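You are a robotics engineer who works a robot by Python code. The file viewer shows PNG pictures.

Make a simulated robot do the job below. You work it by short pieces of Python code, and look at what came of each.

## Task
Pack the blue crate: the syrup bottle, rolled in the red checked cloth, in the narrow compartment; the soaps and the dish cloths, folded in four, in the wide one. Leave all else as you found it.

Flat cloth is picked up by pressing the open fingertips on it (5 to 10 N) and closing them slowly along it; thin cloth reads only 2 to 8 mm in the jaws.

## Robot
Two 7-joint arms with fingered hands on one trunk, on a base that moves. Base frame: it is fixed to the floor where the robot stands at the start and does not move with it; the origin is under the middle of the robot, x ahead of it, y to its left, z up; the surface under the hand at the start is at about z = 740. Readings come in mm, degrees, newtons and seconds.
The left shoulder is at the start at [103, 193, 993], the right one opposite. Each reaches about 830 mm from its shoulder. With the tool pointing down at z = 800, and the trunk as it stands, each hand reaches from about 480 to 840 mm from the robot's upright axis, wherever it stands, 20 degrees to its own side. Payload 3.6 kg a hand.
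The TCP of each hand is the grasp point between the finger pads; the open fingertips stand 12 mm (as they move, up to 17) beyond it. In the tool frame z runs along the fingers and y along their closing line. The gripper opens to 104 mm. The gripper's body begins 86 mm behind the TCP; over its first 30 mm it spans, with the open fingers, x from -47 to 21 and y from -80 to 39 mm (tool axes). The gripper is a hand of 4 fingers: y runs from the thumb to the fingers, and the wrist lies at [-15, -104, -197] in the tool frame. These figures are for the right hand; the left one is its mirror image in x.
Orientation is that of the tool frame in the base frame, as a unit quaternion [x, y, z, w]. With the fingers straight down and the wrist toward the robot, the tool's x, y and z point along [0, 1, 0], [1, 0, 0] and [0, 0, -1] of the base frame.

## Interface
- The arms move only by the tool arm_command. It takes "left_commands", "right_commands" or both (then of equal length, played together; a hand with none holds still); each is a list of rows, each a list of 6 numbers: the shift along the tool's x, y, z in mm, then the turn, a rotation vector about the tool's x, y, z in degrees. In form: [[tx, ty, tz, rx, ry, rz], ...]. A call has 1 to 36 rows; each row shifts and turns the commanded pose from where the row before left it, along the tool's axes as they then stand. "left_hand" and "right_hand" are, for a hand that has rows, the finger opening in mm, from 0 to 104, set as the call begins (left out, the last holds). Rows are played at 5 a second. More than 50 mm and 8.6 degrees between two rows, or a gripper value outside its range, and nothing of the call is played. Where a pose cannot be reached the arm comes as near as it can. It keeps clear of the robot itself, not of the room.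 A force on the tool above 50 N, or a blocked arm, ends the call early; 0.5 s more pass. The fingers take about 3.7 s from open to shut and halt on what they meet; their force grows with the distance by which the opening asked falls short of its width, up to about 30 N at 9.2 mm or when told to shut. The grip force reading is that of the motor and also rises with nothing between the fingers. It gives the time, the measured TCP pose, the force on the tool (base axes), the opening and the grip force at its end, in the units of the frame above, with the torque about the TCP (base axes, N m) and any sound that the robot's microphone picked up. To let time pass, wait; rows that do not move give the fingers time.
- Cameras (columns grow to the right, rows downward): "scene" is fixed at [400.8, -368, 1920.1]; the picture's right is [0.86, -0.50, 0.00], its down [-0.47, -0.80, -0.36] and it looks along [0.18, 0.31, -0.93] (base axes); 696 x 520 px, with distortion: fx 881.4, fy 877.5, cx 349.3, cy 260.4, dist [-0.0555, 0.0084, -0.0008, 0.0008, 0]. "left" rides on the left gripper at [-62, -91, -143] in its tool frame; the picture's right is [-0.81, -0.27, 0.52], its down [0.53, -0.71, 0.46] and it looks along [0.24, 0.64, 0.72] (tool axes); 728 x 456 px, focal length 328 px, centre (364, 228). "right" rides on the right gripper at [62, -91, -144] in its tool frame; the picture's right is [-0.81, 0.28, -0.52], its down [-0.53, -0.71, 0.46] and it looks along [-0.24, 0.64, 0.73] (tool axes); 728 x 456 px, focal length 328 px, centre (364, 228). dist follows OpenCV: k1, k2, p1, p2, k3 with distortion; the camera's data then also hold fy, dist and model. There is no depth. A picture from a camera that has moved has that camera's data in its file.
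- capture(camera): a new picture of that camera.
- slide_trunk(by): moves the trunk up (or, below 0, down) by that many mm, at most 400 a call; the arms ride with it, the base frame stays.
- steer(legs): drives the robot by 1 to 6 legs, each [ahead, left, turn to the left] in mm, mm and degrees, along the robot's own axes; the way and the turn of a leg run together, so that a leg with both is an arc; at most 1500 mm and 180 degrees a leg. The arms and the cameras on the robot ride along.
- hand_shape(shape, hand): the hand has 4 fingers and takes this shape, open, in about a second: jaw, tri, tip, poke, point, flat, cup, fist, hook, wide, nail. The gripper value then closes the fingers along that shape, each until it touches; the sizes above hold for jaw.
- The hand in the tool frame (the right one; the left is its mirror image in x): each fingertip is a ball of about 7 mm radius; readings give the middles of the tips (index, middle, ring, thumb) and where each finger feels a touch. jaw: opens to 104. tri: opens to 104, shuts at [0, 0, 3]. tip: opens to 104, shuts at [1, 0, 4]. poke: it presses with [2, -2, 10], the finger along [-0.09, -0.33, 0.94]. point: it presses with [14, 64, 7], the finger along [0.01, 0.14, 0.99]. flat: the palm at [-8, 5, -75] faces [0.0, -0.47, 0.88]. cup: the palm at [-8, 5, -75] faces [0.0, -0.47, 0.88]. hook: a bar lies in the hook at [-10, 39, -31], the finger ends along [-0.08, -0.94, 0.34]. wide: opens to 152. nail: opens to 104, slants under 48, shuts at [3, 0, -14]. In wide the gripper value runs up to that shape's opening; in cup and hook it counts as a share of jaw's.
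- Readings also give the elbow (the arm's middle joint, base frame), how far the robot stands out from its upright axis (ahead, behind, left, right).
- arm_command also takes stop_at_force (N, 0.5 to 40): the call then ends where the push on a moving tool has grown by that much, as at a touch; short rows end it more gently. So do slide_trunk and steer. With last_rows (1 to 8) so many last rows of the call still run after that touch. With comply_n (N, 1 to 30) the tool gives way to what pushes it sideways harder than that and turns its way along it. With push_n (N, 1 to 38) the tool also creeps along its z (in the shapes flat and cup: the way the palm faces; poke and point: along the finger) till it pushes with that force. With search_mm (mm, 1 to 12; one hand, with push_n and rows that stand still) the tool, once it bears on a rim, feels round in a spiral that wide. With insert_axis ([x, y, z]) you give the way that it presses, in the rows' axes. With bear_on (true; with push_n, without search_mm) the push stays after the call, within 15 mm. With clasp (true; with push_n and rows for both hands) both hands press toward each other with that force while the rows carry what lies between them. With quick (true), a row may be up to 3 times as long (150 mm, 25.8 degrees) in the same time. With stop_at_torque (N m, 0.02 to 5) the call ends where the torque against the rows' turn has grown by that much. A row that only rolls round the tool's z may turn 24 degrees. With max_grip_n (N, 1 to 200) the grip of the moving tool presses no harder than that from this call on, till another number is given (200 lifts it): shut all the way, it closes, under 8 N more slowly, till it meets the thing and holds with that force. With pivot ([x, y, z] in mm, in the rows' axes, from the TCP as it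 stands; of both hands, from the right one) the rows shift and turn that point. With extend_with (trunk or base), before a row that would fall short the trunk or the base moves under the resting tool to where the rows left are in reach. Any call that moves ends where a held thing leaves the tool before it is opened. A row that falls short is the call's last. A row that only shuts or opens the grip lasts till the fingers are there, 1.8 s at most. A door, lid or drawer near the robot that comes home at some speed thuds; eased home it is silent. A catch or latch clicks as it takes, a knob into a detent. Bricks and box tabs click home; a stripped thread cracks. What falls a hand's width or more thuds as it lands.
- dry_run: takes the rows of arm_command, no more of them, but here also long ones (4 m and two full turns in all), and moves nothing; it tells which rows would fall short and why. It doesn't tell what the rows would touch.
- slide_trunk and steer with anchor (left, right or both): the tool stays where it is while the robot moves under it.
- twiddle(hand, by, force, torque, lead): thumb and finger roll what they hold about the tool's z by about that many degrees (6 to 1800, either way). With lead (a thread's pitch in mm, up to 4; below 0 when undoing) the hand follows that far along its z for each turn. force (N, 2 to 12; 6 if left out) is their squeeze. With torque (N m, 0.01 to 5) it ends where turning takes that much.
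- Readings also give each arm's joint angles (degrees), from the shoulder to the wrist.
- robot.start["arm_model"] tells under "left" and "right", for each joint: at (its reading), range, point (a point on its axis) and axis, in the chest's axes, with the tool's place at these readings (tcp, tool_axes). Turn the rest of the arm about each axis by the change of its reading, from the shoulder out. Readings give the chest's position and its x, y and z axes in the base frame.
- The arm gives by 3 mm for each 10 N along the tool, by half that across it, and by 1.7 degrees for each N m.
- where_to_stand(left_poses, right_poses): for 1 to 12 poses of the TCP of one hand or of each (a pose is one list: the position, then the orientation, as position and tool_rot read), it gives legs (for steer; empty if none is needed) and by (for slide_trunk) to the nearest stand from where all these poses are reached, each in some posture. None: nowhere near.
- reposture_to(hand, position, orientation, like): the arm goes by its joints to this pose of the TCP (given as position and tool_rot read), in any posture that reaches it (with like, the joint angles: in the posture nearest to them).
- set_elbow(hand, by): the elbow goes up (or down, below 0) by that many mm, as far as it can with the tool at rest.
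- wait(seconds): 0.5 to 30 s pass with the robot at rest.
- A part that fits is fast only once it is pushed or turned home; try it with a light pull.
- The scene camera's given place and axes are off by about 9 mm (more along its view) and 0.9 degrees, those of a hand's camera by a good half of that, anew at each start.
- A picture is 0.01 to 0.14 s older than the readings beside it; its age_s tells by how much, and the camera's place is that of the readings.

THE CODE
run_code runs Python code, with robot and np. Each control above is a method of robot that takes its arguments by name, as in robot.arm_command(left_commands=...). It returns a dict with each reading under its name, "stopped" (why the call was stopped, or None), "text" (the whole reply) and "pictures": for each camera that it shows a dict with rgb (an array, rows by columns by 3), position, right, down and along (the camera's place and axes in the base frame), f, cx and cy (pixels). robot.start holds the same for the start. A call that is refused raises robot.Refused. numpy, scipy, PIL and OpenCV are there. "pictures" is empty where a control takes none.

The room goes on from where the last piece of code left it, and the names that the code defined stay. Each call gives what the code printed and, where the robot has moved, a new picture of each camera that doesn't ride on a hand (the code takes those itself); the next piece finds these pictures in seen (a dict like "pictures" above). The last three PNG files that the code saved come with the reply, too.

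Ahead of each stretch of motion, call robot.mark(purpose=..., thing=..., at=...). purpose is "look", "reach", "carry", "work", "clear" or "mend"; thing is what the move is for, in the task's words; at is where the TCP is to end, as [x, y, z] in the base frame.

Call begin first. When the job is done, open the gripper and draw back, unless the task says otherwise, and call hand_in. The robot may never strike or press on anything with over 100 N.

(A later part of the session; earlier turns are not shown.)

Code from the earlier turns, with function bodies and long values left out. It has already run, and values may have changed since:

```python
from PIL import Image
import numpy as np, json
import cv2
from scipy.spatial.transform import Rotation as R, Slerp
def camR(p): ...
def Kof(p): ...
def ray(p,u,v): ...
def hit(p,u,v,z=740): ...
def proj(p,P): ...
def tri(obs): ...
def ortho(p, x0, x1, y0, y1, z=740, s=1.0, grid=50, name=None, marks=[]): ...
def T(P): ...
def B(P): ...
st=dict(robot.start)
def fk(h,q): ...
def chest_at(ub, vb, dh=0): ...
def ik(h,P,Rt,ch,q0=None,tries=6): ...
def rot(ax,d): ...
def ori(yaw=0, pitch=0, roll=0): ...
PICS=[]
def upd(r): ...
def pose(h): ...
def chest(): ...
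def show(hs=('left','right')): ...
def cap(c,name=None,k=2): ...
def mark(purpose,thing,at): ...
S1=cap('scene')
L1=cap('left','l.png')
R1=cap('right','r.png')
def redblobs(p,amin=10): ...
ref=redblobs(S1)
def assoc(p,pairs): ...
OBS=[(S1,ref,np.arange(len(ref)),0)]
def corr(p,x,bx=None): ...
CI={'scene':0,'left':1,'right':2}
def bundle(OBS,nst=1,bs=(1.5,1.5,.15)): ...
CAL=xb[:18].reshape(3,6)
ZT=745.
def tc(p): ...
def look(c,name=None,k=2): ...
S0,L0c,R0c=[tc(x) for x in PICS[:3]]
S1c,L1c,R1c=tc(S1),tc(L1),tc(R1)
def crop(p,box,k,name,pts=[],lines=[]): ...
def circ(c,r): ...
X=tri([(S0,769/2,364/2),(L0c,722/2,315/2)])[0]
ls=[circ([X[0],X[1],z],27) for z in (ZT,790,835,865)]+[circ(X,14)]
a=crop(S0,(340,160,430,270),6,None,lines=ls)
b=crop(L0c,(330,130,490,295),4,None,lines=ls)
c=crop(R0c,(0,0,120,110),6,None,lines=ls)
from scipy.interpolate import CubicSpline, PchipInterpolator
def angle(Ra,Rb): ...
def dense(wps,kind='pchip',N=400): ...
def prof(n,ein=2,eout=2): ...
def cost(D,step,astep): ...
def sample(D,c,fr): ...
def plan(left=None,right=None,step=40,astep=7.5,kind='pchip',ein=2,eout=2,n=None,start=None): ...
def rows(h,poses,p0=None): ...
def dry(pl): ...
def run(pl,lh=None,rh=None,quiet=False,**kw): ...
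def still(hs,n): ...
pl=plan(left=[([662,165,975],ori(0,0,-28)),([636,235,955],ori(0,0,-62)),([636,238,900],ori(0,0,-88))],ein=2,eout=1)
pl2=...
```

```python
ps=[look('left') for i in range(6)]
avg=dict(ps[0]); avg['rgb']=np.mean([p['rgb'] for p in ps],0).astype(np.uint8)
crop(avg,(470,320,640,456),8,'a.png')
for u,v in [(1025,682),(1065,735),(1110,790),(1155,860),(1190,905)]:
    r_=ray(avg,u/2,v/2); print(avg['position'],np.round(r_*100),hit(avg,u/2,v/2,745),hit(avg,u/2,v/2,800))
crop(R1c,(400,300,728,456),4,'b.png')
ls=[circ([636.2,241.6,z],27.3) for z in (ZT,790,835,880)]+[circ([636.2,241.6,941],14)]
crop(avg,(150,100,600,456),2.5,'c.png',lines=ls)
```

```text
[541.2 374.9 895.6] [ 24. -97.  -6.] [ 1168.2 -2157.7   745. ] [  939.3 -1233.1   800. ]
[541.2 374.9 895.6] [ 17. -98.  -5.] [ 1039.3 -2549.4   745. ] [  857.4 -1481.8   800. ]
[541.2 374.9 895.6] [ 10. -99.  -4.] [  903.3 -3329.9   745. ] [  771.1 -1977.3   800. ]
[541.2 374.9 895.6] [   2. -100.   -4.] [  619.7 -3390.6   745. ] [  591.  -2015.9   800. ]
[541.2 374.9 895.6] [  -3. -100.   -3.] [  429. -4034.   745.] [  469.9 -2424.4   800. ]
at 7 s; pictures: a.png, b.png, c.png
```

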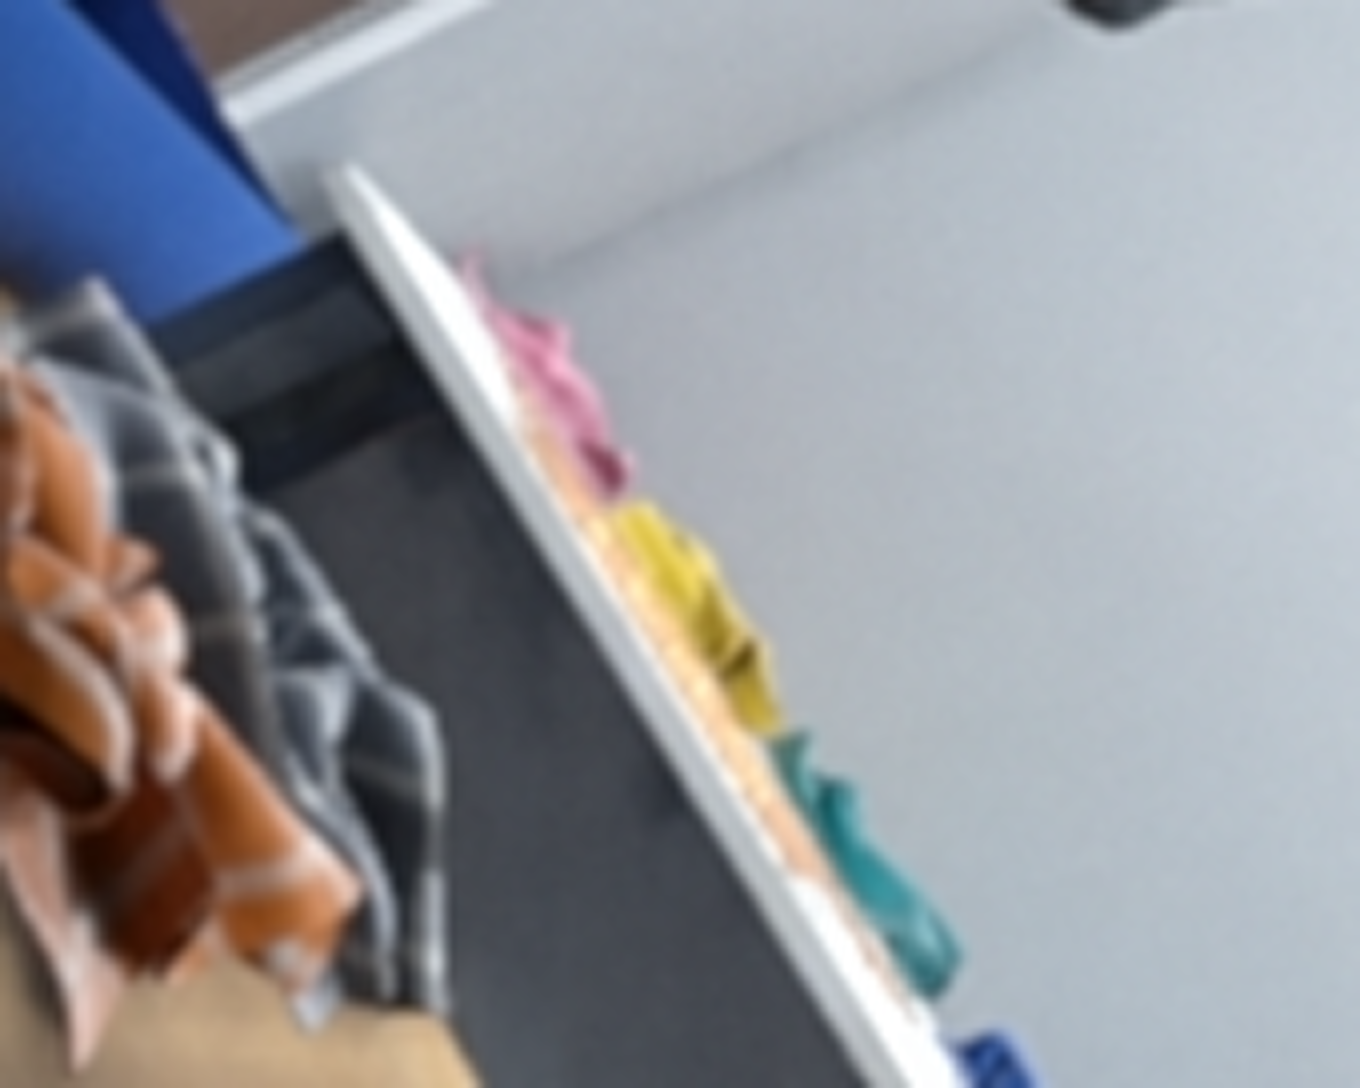

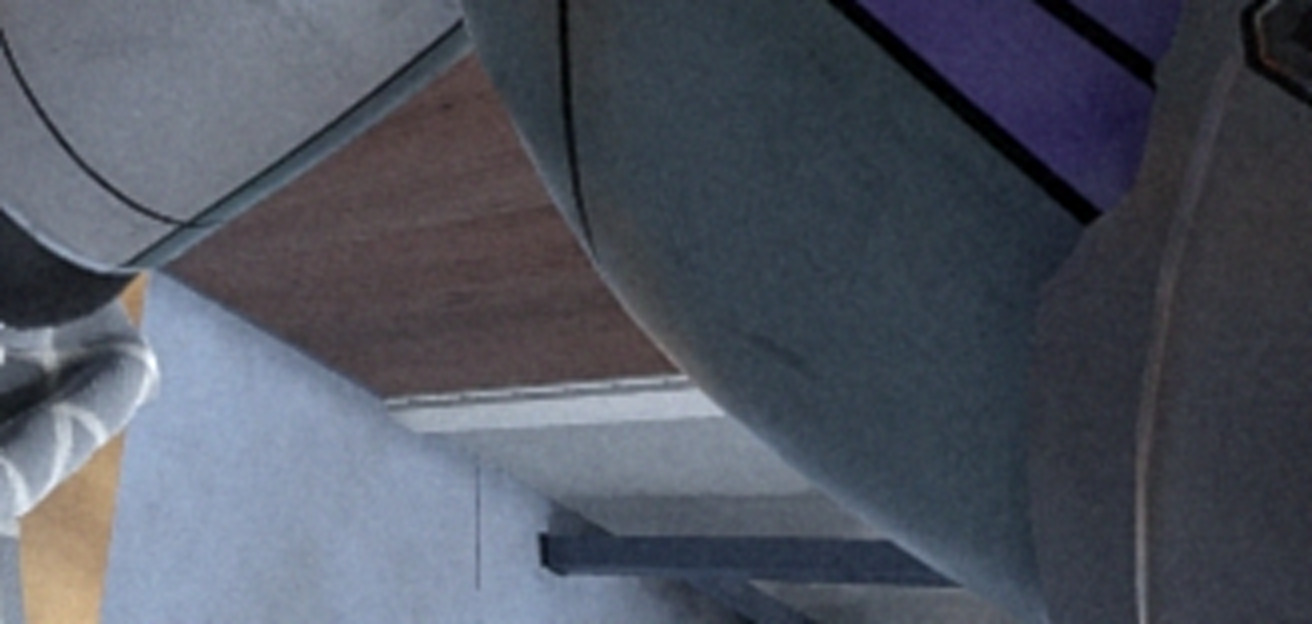

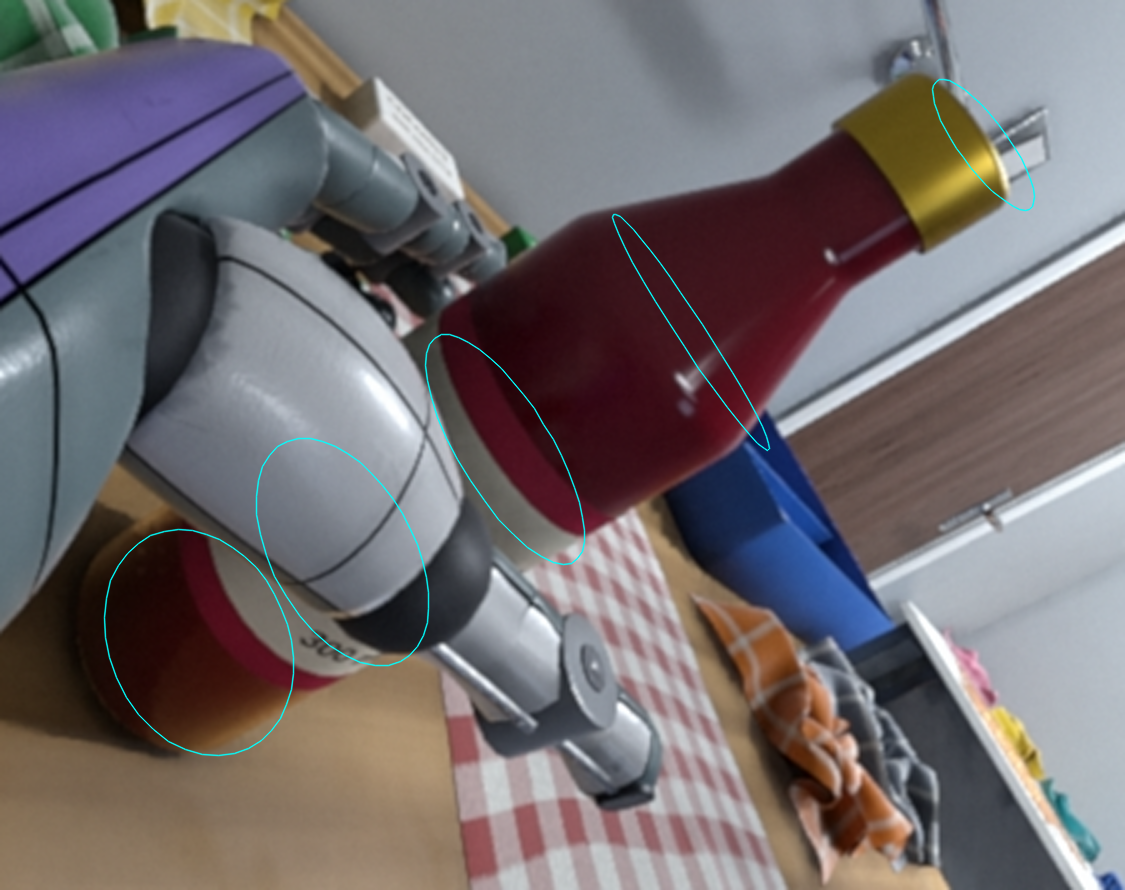

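```python
L2raw=PICS[-1]; L2raw=dict(L2raw); L2raw['rgb']=avg['rgb']
r=run(still(['left'],1),lh=30)
print(r['text'])
```

```text
>> left_mean force: [-1.26, -0.46, -0.07] | left_touch: [[-5.8, 25.6, 0.7], [10.6, 24.3, 1.8], [27.3, 24.5, -1.4], [-1.7, -26.4, -1.2]] | right_mean force: [0.03, 0.05, -0.1] | left joints allow a turn about the tool's z of: [110.0, -150.0]
t 8.8 stopped None base [136.5, -42.9, -17.5] chest [ 231.2   -0.9 1005.3]
  left [635.7 235.1 834.8] z [   0. -100.    0.] y [100.   0.   0.] F [-1.8 -1.1 -0.1] open 38.6 grip 29.9 q [ 32.8  37.8  18.7 105.5 118.9 -59.2  21. ] elb [252.1 389.7 750. ]
time: 8.8
left_position: [676.7, 39.0, 834.8]
left_tool_rot: [-0.567, -0.42, 0.568, -0.423]
left_wrist_force: [-2.0, -0.5, -0.1]
left_mean force: [-1.26, -0.46, -0.07]
left_ft_torque: [-0.05, 0.05, 0.15]
left_opening: 38.6
left_grip_force: 29.9
left_shape: jaw
left_fingertips: [[-6.3, 27.9, 3.7], [11.0, 28.2, 3.9], [27.0, 28.9, 0.5], [-1.4, -28.7, 2.8]]
left_touch: [[-5.8, 25.6, 0.7], [10.6, 24.3, 1.8], [27.3, 24.5, -1.4], [-1.7, -26.4, -1.2]]
left_joint angles: [32.8, 37.8, 18.7, 105.5, 118.9, -59.2, 21.0]
left_elbow: [355.0, 299.0, 750.0]
right_position: [501.1, -480.2, 1014.5]
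right_tool_rot: [0.804, 0.594, 0.0, 0.0]
right_wrist_force: [0.1, 0.0, -0.4]
right_mean force: [0.03, 0.05, -0.1]
right_ft_torque: [0.0, -0.03, 0.0]
right_opening: 103.7
right_grip_force: 0.0
right_shape: jaw
right_fingertips: [[6.3, 57.6, 2.6], [-10.5, 59.1, 4.2], [-27.5, 59.0, -0.2], [0.2, -59.3, 1.8]]
right_joint angles: [40.3, 118.1, 23.8, 115.1, 105.7, -67.9, 36.1]
right_elbow: [120.0, -521.0, 1151.0]
left joints allow a turn about the tool's z of: [110.0, -150.0]
trunk travel left (down, up): [-221.0, 315.0]
robot x, y, heading: [136.5, -42.9, -17.5]
stands out: [550.0, 300.0, 500.0, 540.0]
chest position: [220.8, -68.4, 1005.3]
chest axes: [[0.7498, -0.2316, -0.6198], [0.2952, 0.9554, 0.0], [0.5922, -0.183, 0.7848]]
at 9 s; pictures: scene
```

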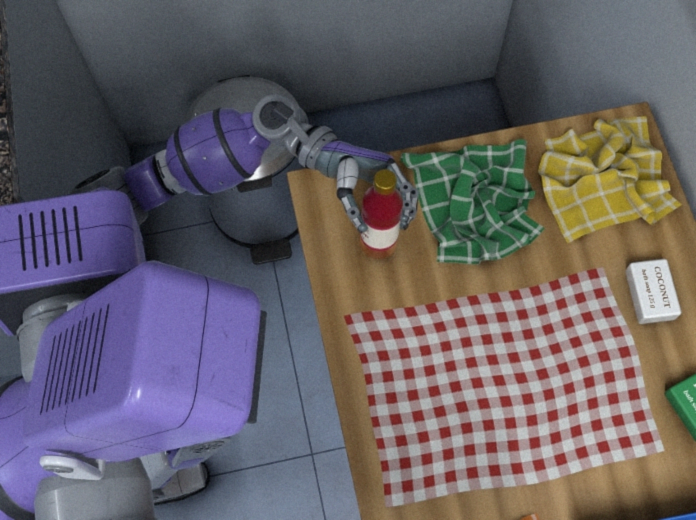

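```python
Lc=look('left'); Sc=look('scene')
ls=[circ([636.2,241.6,z],27.3) for z in (740,790,835,875)]+[circ([636.2,241.6,936],14)]
crop(Lc,(150,100,600,456),2.5,'c.png',lines=ls)
crop(Sc,(300,130,450,280),6,'a.png',lines=ls)
```

```text
at 9 s; pictures: c.png, a.png
```

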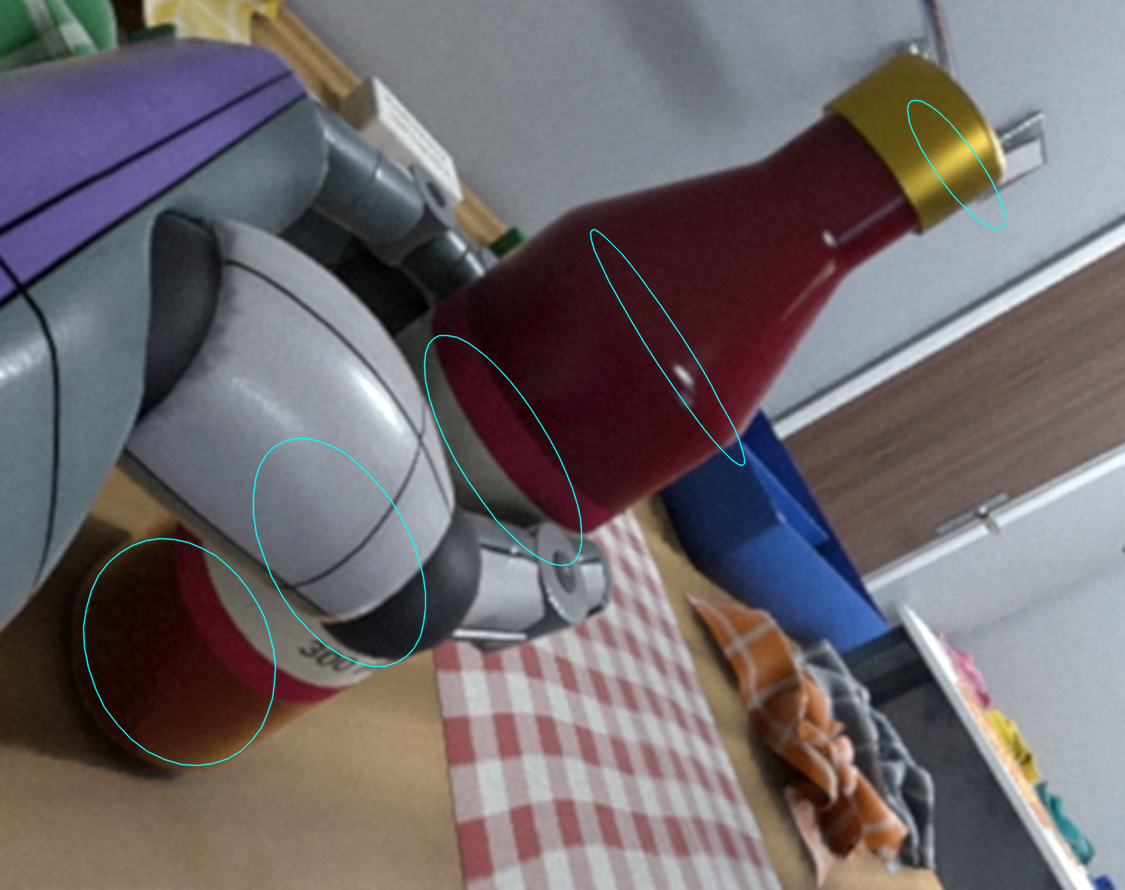

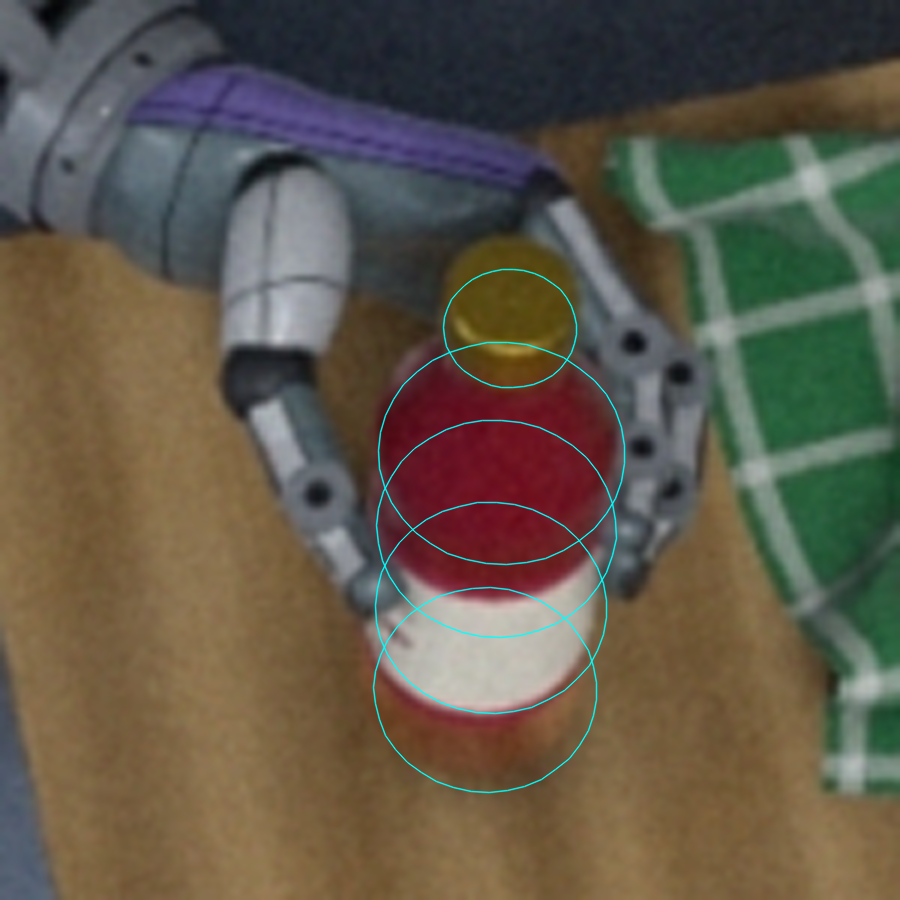

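```python
mark('carry','syrup bottle',[715,5,757])
pl=plan(left=[([637,232,880],ori(0,0,-90)),([650,205,930],ori(0,0,-80))],step=30,ein=2,eout=1)
r=run(pl,lh=25)
ps=[look('left') for i in range(6)]
avg=dict(ps[0]); avg['rgb']=np.mean([p['rgb'] for p in ps],0).astype(np.uint8); L3=avg
L3raw=dict(PICS[-1]); L3raw['rgb']=avg['rgb']
crop(avg,(0,0,728,456),2,'l.png')
crop(avg,(500,280,728,456),6,'a.png')
print(st['left_fingertips'],st['left_ft_torque'])
```

```text
>> left_touch: [[-4.9, 25.1, 1.8], [10.9, 25.2, 2.6], [28.0, 24.9, 0.2], [-0.5, -26.1, -0.5]] | left joints allow a turn about the tool's z of: [140.0, -160.0]
t 10.4 stopped None base [136.4, -42.9, -17.5] chest [ 231.5   -0.6 1005.3]
  left [650.4 205.4 930.2] z [  0. -98. -17.] y [100.   0.   0.] F [-0.9 -0.5 -6.5] open 38.4 grip 30.1 q [ 43.3  53.9  13.3 116.2 110.5 -51.8  42.9] elb [291.8 447.9 817. ]
[[-5.4, 28.4, 3.9], [11.0, 28.2, 3.9], [28.3, 29.9, -0.2], [0.1, -29.1, 2.8]] [-0.18, 0.07, 0.14]
at 10 s; pictures: scene, l.png, a.png
```

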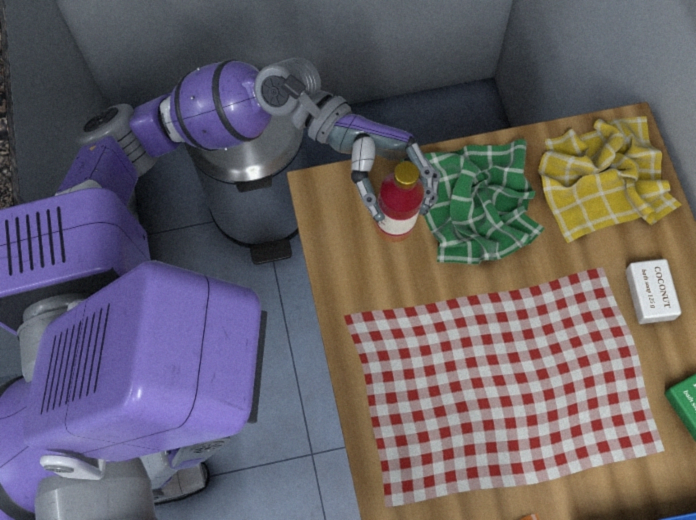

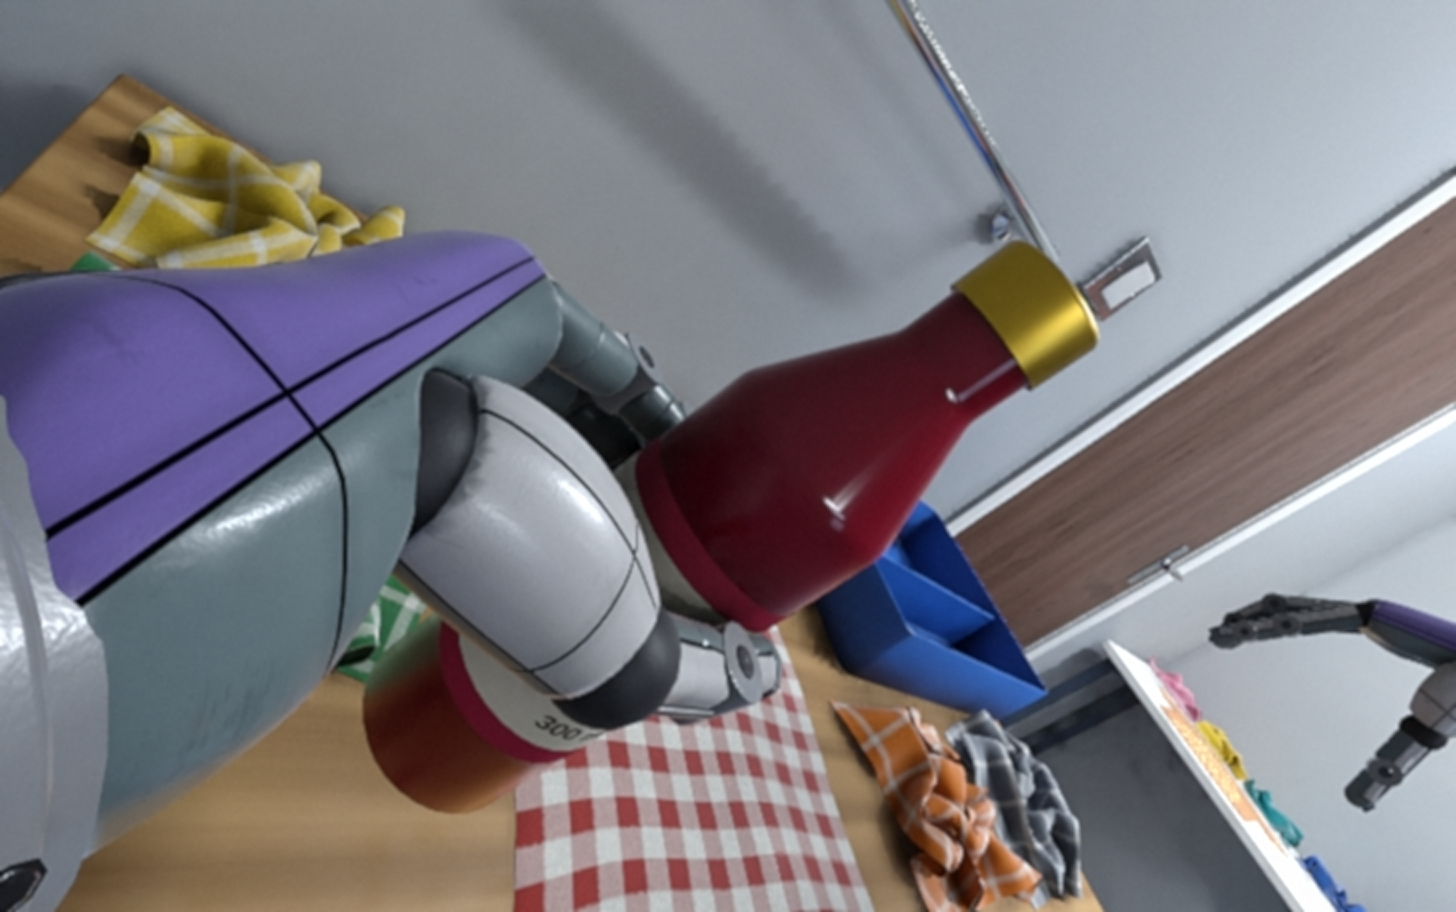

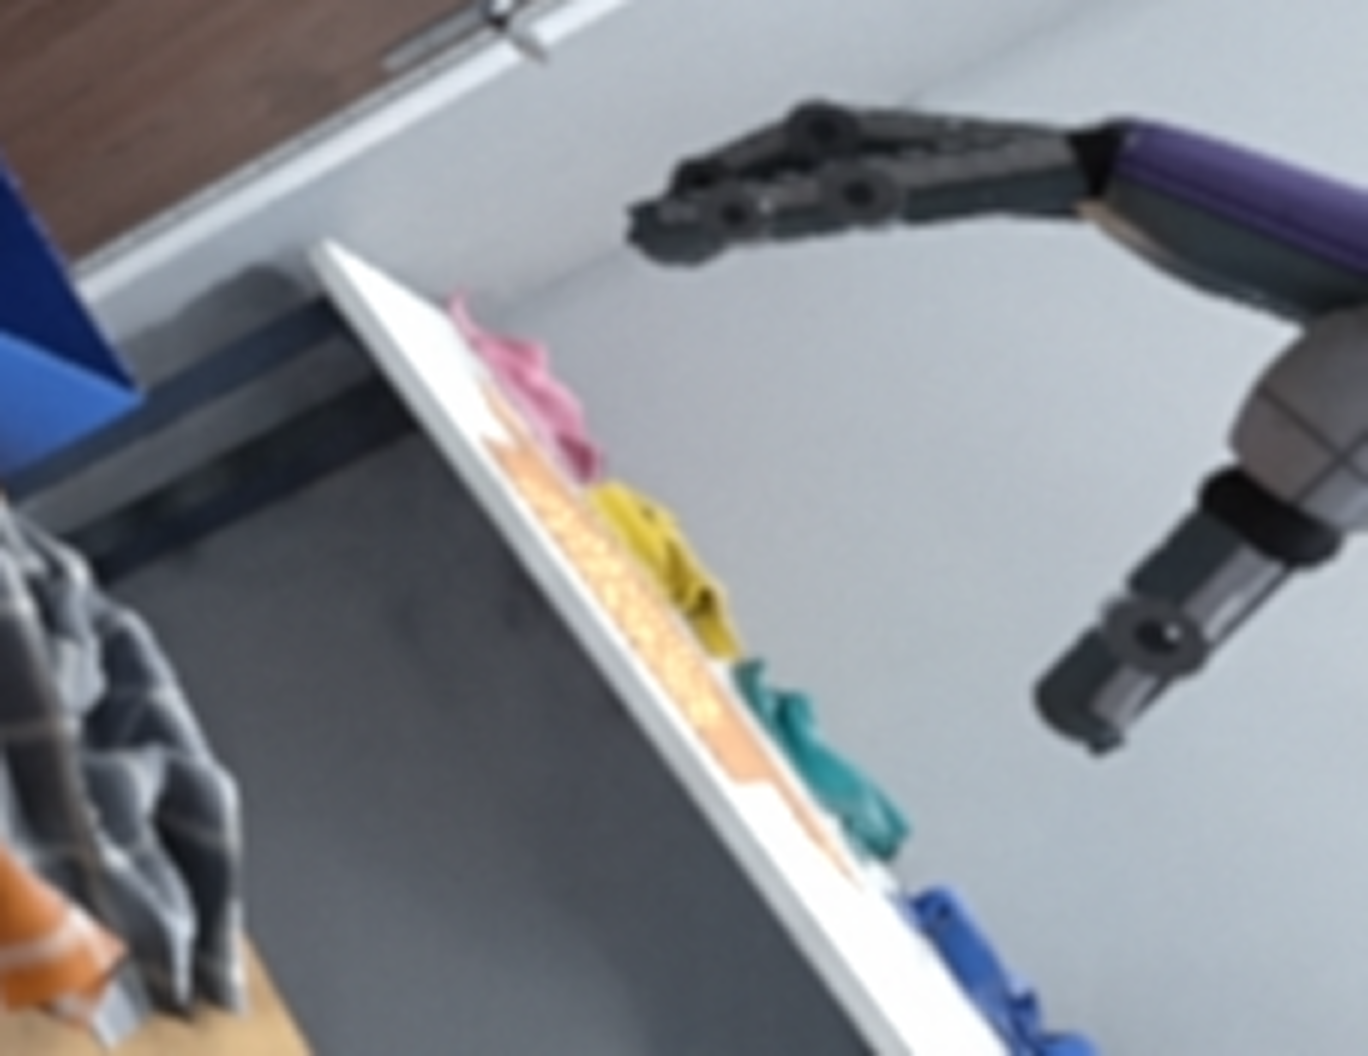

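```python
pl=plan(left=[([690,90,900],ori(0,0,-40)),([715,10,830],ori(0,0,-5)),([715,5,782],ori(0,0,0))],step=35,astep=6.5,ein=1,eout=2)
dry(pl)
r=run(pl)
Lc=look('left','l.png'); L4raw=PICS[-1]
print(st['left_fingertips'],st['left_ft_torque'])
```

```text
DRY 15 every row is in reach
left fingertips at the last pose, as now bent (base frame): [[709.0, -217.0, 777.0], [714.0, -202.0, 777.0], [721.0, -186.0, 781.0], [656.0, -195.0, 778.0]]
>> left_touch: [[-5.1, 25.6, 0.7], [11.2, 24.3, 1.7], [27.6, 24.6, -0.2], [-0.3, -25.4, -1.3]] | left joints allow a turn about the tool's z of: [160.0, -130.0]
t 14.2 stopped None base [136.5, -42.9, -17.5] chest [ 231.3   -0.8 1006. ]
  left [713.9   4.8 781.2] z [  -0.   -0. -100.] y [100.  -0.  -0.] F [ 0.1  0.1 -5.4] open 38.2 grip 30.1 q [107.2  22.6 -68.  107.7  38.5 -98.   70.5] elb [529.4 286.3 897. ]
[[-5.4, 28.4, 3.9], [11.0, 28.2, 3.9], [28.3, 29.9, -0.2], [0.1, -29.1, 2.8]] [-0.08, 0.05, 0.0]
at 14 s; pictures: scene, l.png
```

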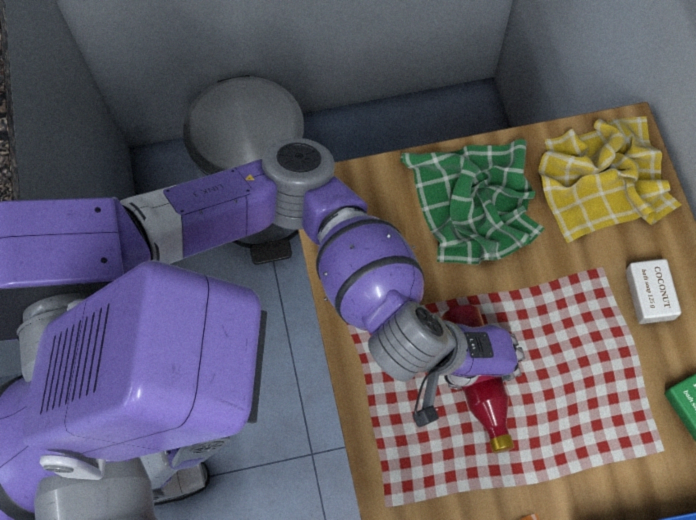

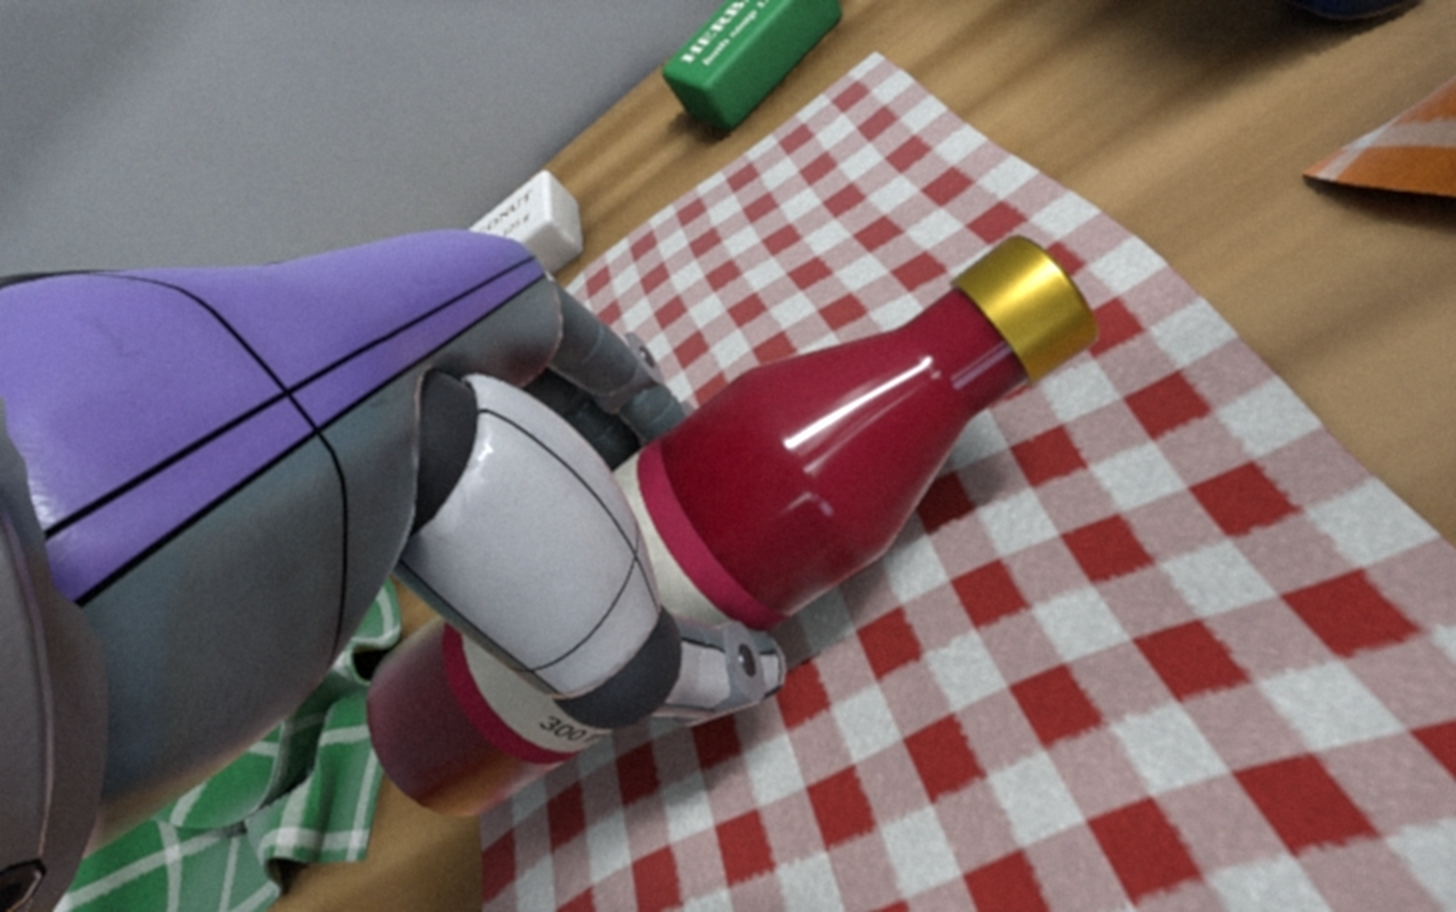

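```python
def assoc2(praw,pairs,z=742):
    p=corr(praw,CAL[CI[praw['cam']]]); s=corr(S1,CAL[0])
    bl=redblobs(p,amin=25); P=np.array([hit(p,*x,z) for x in bl]); rp=np.array([hit(s,*x,z) for x in ref])
    Q=P+(np.mean([hit(s,*a,z)-hit(p,*b,z) for a,b in pairs],0) if pairs else 0)
    for it in range(8):
        D=np.linalg.norm(Q[:,None]-rp[None],axis=2); j=D.argmin(1); ok=D.min(1)<(11 if it<4 else 1.5)
        A=np.linalg.lstsq(np.c_[P[ok,:2],np.ones(ok.sum())],rp[j[ok]],rcond=None)[0]; Q=np.c_[P[:,:2],np.ones(len(P))]@A
    print(len(bl),ok.sum(),(Q-P)[ok].mean(0),D.min(1)[ok].mean())
    return bl[ok],j[ok]
OBS=OBS[:5]
OBS.append((L4raw,*assoc2(L4raw,[]),1))
OBS.append((L3raw,*assoc2(L3raw,[]),1))
xb=bundle(OBS); CAL=xb[:18].reshape(3,6)
pl=plan(left=[([714,5,748],ori(0,0,0))],step=5,ein=0,eout=0)
r=run(pl,stop_at_force=5)
print(st['left_ft_torque'])
```

```text
27 25 [-0.9  2.   0. ] 0.12649989754615512
14 12 [-1.1 -5.1 -0. ] 0.14711212564965317
[[  0.43   1.47 -13.45  -0.57   0.61   0.3 ]
 [  2.63   6.25   5.16   0.11  -0.22  -0.31]
 [  0.04   0.46   5.71   0.54  -0.03   0.17]] 740.1304757119218 [-0.68 -0.79  0.01] rms 0.12929155016371482
>> left_touch: [[-5.5, 25.2, 0.9], [10.7, 23.8, 1.9], [27.0, 24.0, -1.3], [-0.2, -26.1, -1.1]] | left joints allow a turn about the tool's z of: [170.0, -130.0] | stopped in row 7 (left hand): the force on the tool changed by as much as was asked; the commanded pose now lies on the row's line, as far along as the tool got
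t 16.2 stopped stopped in row 7 (left hand): the force on the tool changed by as much as was asked; the commanded pose now lies on the row's line, as far along as the tool got base [136.5, -42.9, -17.5] chest [ 231.2   -0.8 1006. ]
  left [712.9   5.5 758.3] z [  -0.    1. -100.] y [100.  -0.  -0.] F [ 0.3 -0.2 -3.8] open 37.8 grip 29.6 q [104.8  22.8 -69.5 107.5  35.7 -96.4  70.7] elb [525. 287. 884.]
[0.05, 0.0, -0.01]
at 16 s; pictures: scene
```

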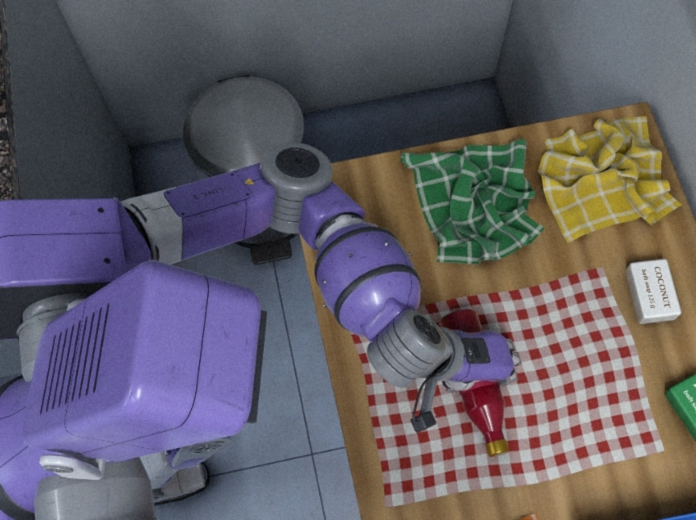

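```python
ZT=740.
S1c=tc(S1); print([hit(S1c,u/2,v/2,741) for u,v in [(689,631),(772,1009),(1203,535),(1327,901)]])
mark('clear','syrup bottle',[705,15,830])
p,q=pose('left')
pl={'left':[(p+[0,0,-1],q)]*1+[(p+[0,0,-1],q)]*4+plan(left=[([713,6,795],ori()),([705,15,830],ori(-5))],step=30,ein=2,eout=0)['left']}
r=run(pl,lh=72)
Lc=look('left','l.png')
```

```text
[array([560.6, 143.6, 741. ]), array([ 556. , -124.8,  741. ]), array([940.4, 131.3, 741. ]), array([ 936.8, -140.7,  741. ])]
>> left joints allow a turn about the tool's z of: [170.0, -130.0]
t 18.4 stopped None base [136.4, -42.9, -17.5] chest [ 231.2   -0.8 1005.3]
  left [704.7  15.1 829.7] z [   1.   -1. -100.] y [100.  -9.   1.] F [ 0.4  0.2 -0.2] open 73.9 grip 0.0 q [ 111.    25.1  -63.6  111.6   44.9 -100.    65.5] elb [531.7 299.5 918. ]
at 18 s; pictures: scene, l.png
```

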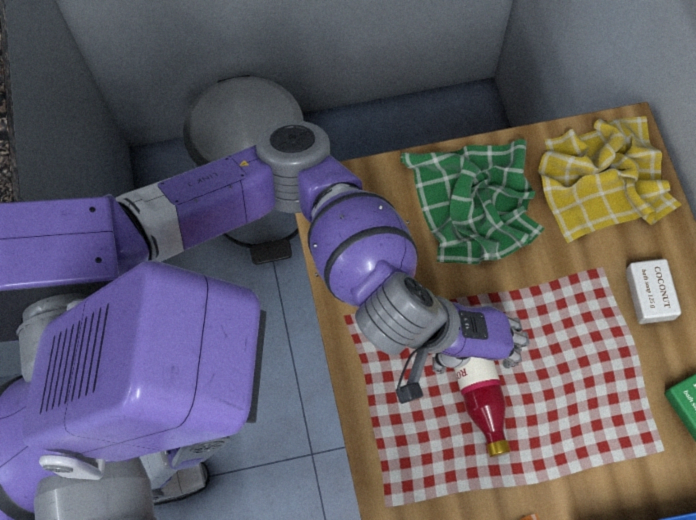

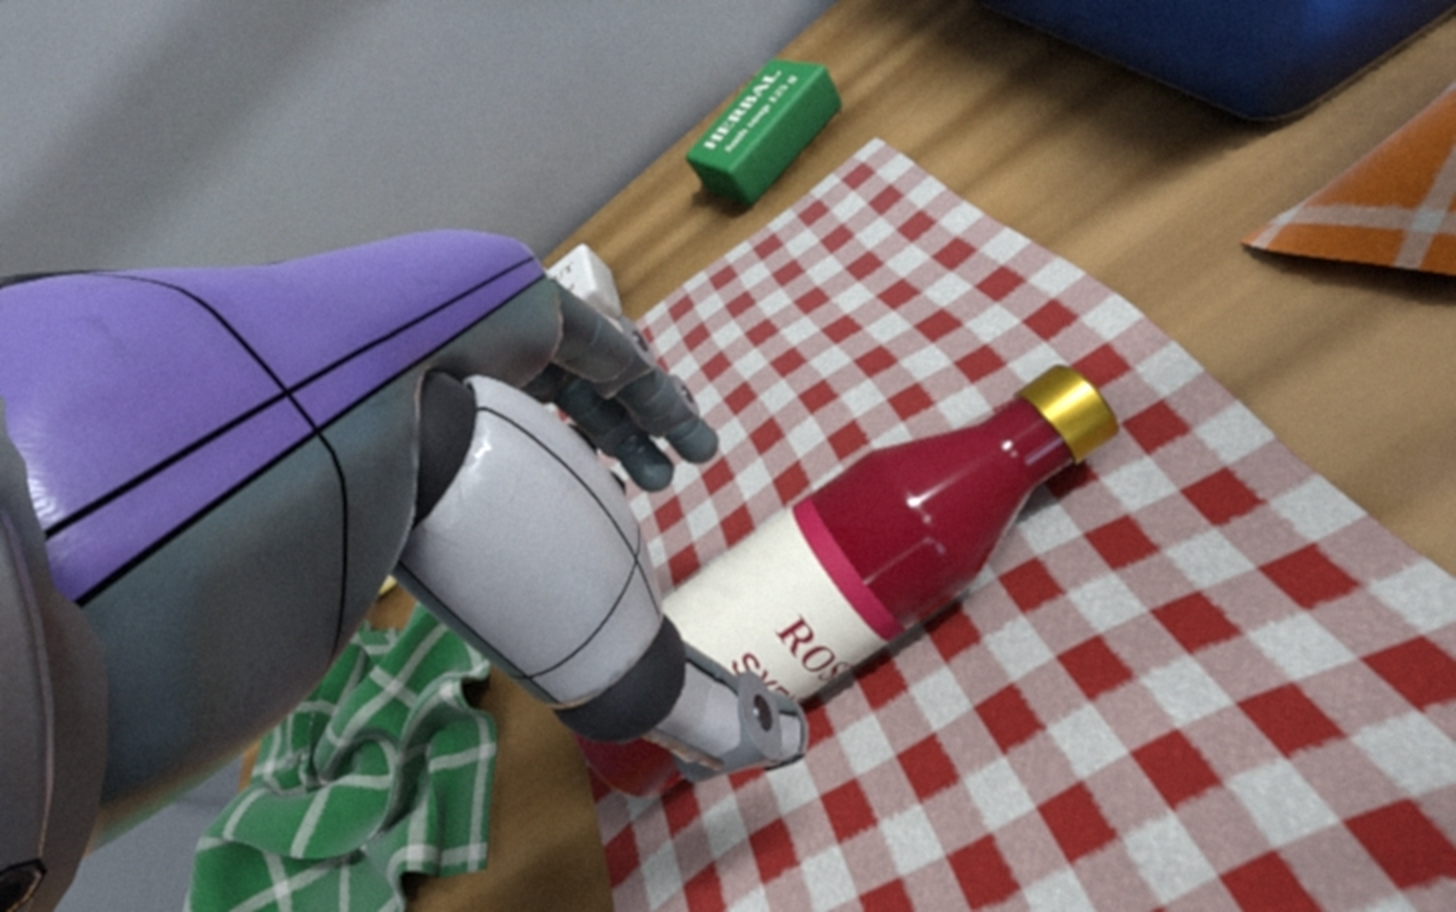

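```python
def ydir(yaw): return np.array([np.cos(np.radians(yaw)),np.sin(np.radians(yaw)),0])
PL=np.array([560.6,143.6,757])+30*ydir(-45); PR=np.array([556,-124.8,757])+30*ydir(45)
pl=plan(left=[([640,80,835],ori(-25)),(PL+[3,-3,35],ori(-43,1.5)),(PL,ori(-45,1.5))],
        right=[([600,-190,900],ori(25)),(PR+[2,-5,45],ori(43,1.5)),(PR,ori(45,1.5))],step=40,ein=1,eout=3)
dry(pl)
mark('reach','red checked cloth',PL)
r=run(pl,lh=28,rh=28)
print(st['left_fingertips'],st['right_fingertips'])
Lc=look('left','l.png');Rc=look('right','r.png')
```

```text
DRY 11 every row is in reach
left fingertips at the last pose, as now bent (base frame): [[607.0, -94.0, 754.0], [622.0, -86.0, 754.0], [638.0, -79.0, 758.0], [572.0, -14.0, 753.0]]
right fingertips at the last pose, as now bent (base frame): [[571.0, -235.0, 756.0], [580.0, -250.0, 755.0], [588.0, -265.0, 759.0], [471.0, -295.0, 754.0]]
>> left joints allow a turn about the tool's z of: [210.0, -20.0] | right joints allow a turn about the tool's z of: [20.0, -20.0]
t 21.7 stopped None base [136.5, -42.9, -17.5] chest [ 231.    -0.8 1006.2]
  left [582.6 122.  757.6] z [   2.   -2. -100.] y [ 71. -71.   2.] F [-0.1  0.2 -0.1] open 25.8 grip 0.1 q [ 87.7  63.8 -54.3 137.4  62.5 -65.5  24. ] elb [379.8 461.2 903. ]
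  right [ 577.8 -103.6  757.6] z [   2.    2. -100.] y [71. 71.  3.] F [-0.2  0.   0.1] open 28.1 grip 0.1 q [-14.4 129.5  36.7 138.6  48.5 -30.8  62.7] elb [ 427.5 -423.5 1104. ]
[[-6.1, 21.5, 4.5], [10.6, 21.3, 3.8], [27.6, 20.5, -0.6], [0.0, -22.5, 2.7]] [[6.4, 21.5, 4.6], [-10.8, 20.7, 3.9], [-26.9, 21.7, -0.8], [0.7, -21.4, 2.6]]
at 22 s; pictures: scene, l.png, r.png
```

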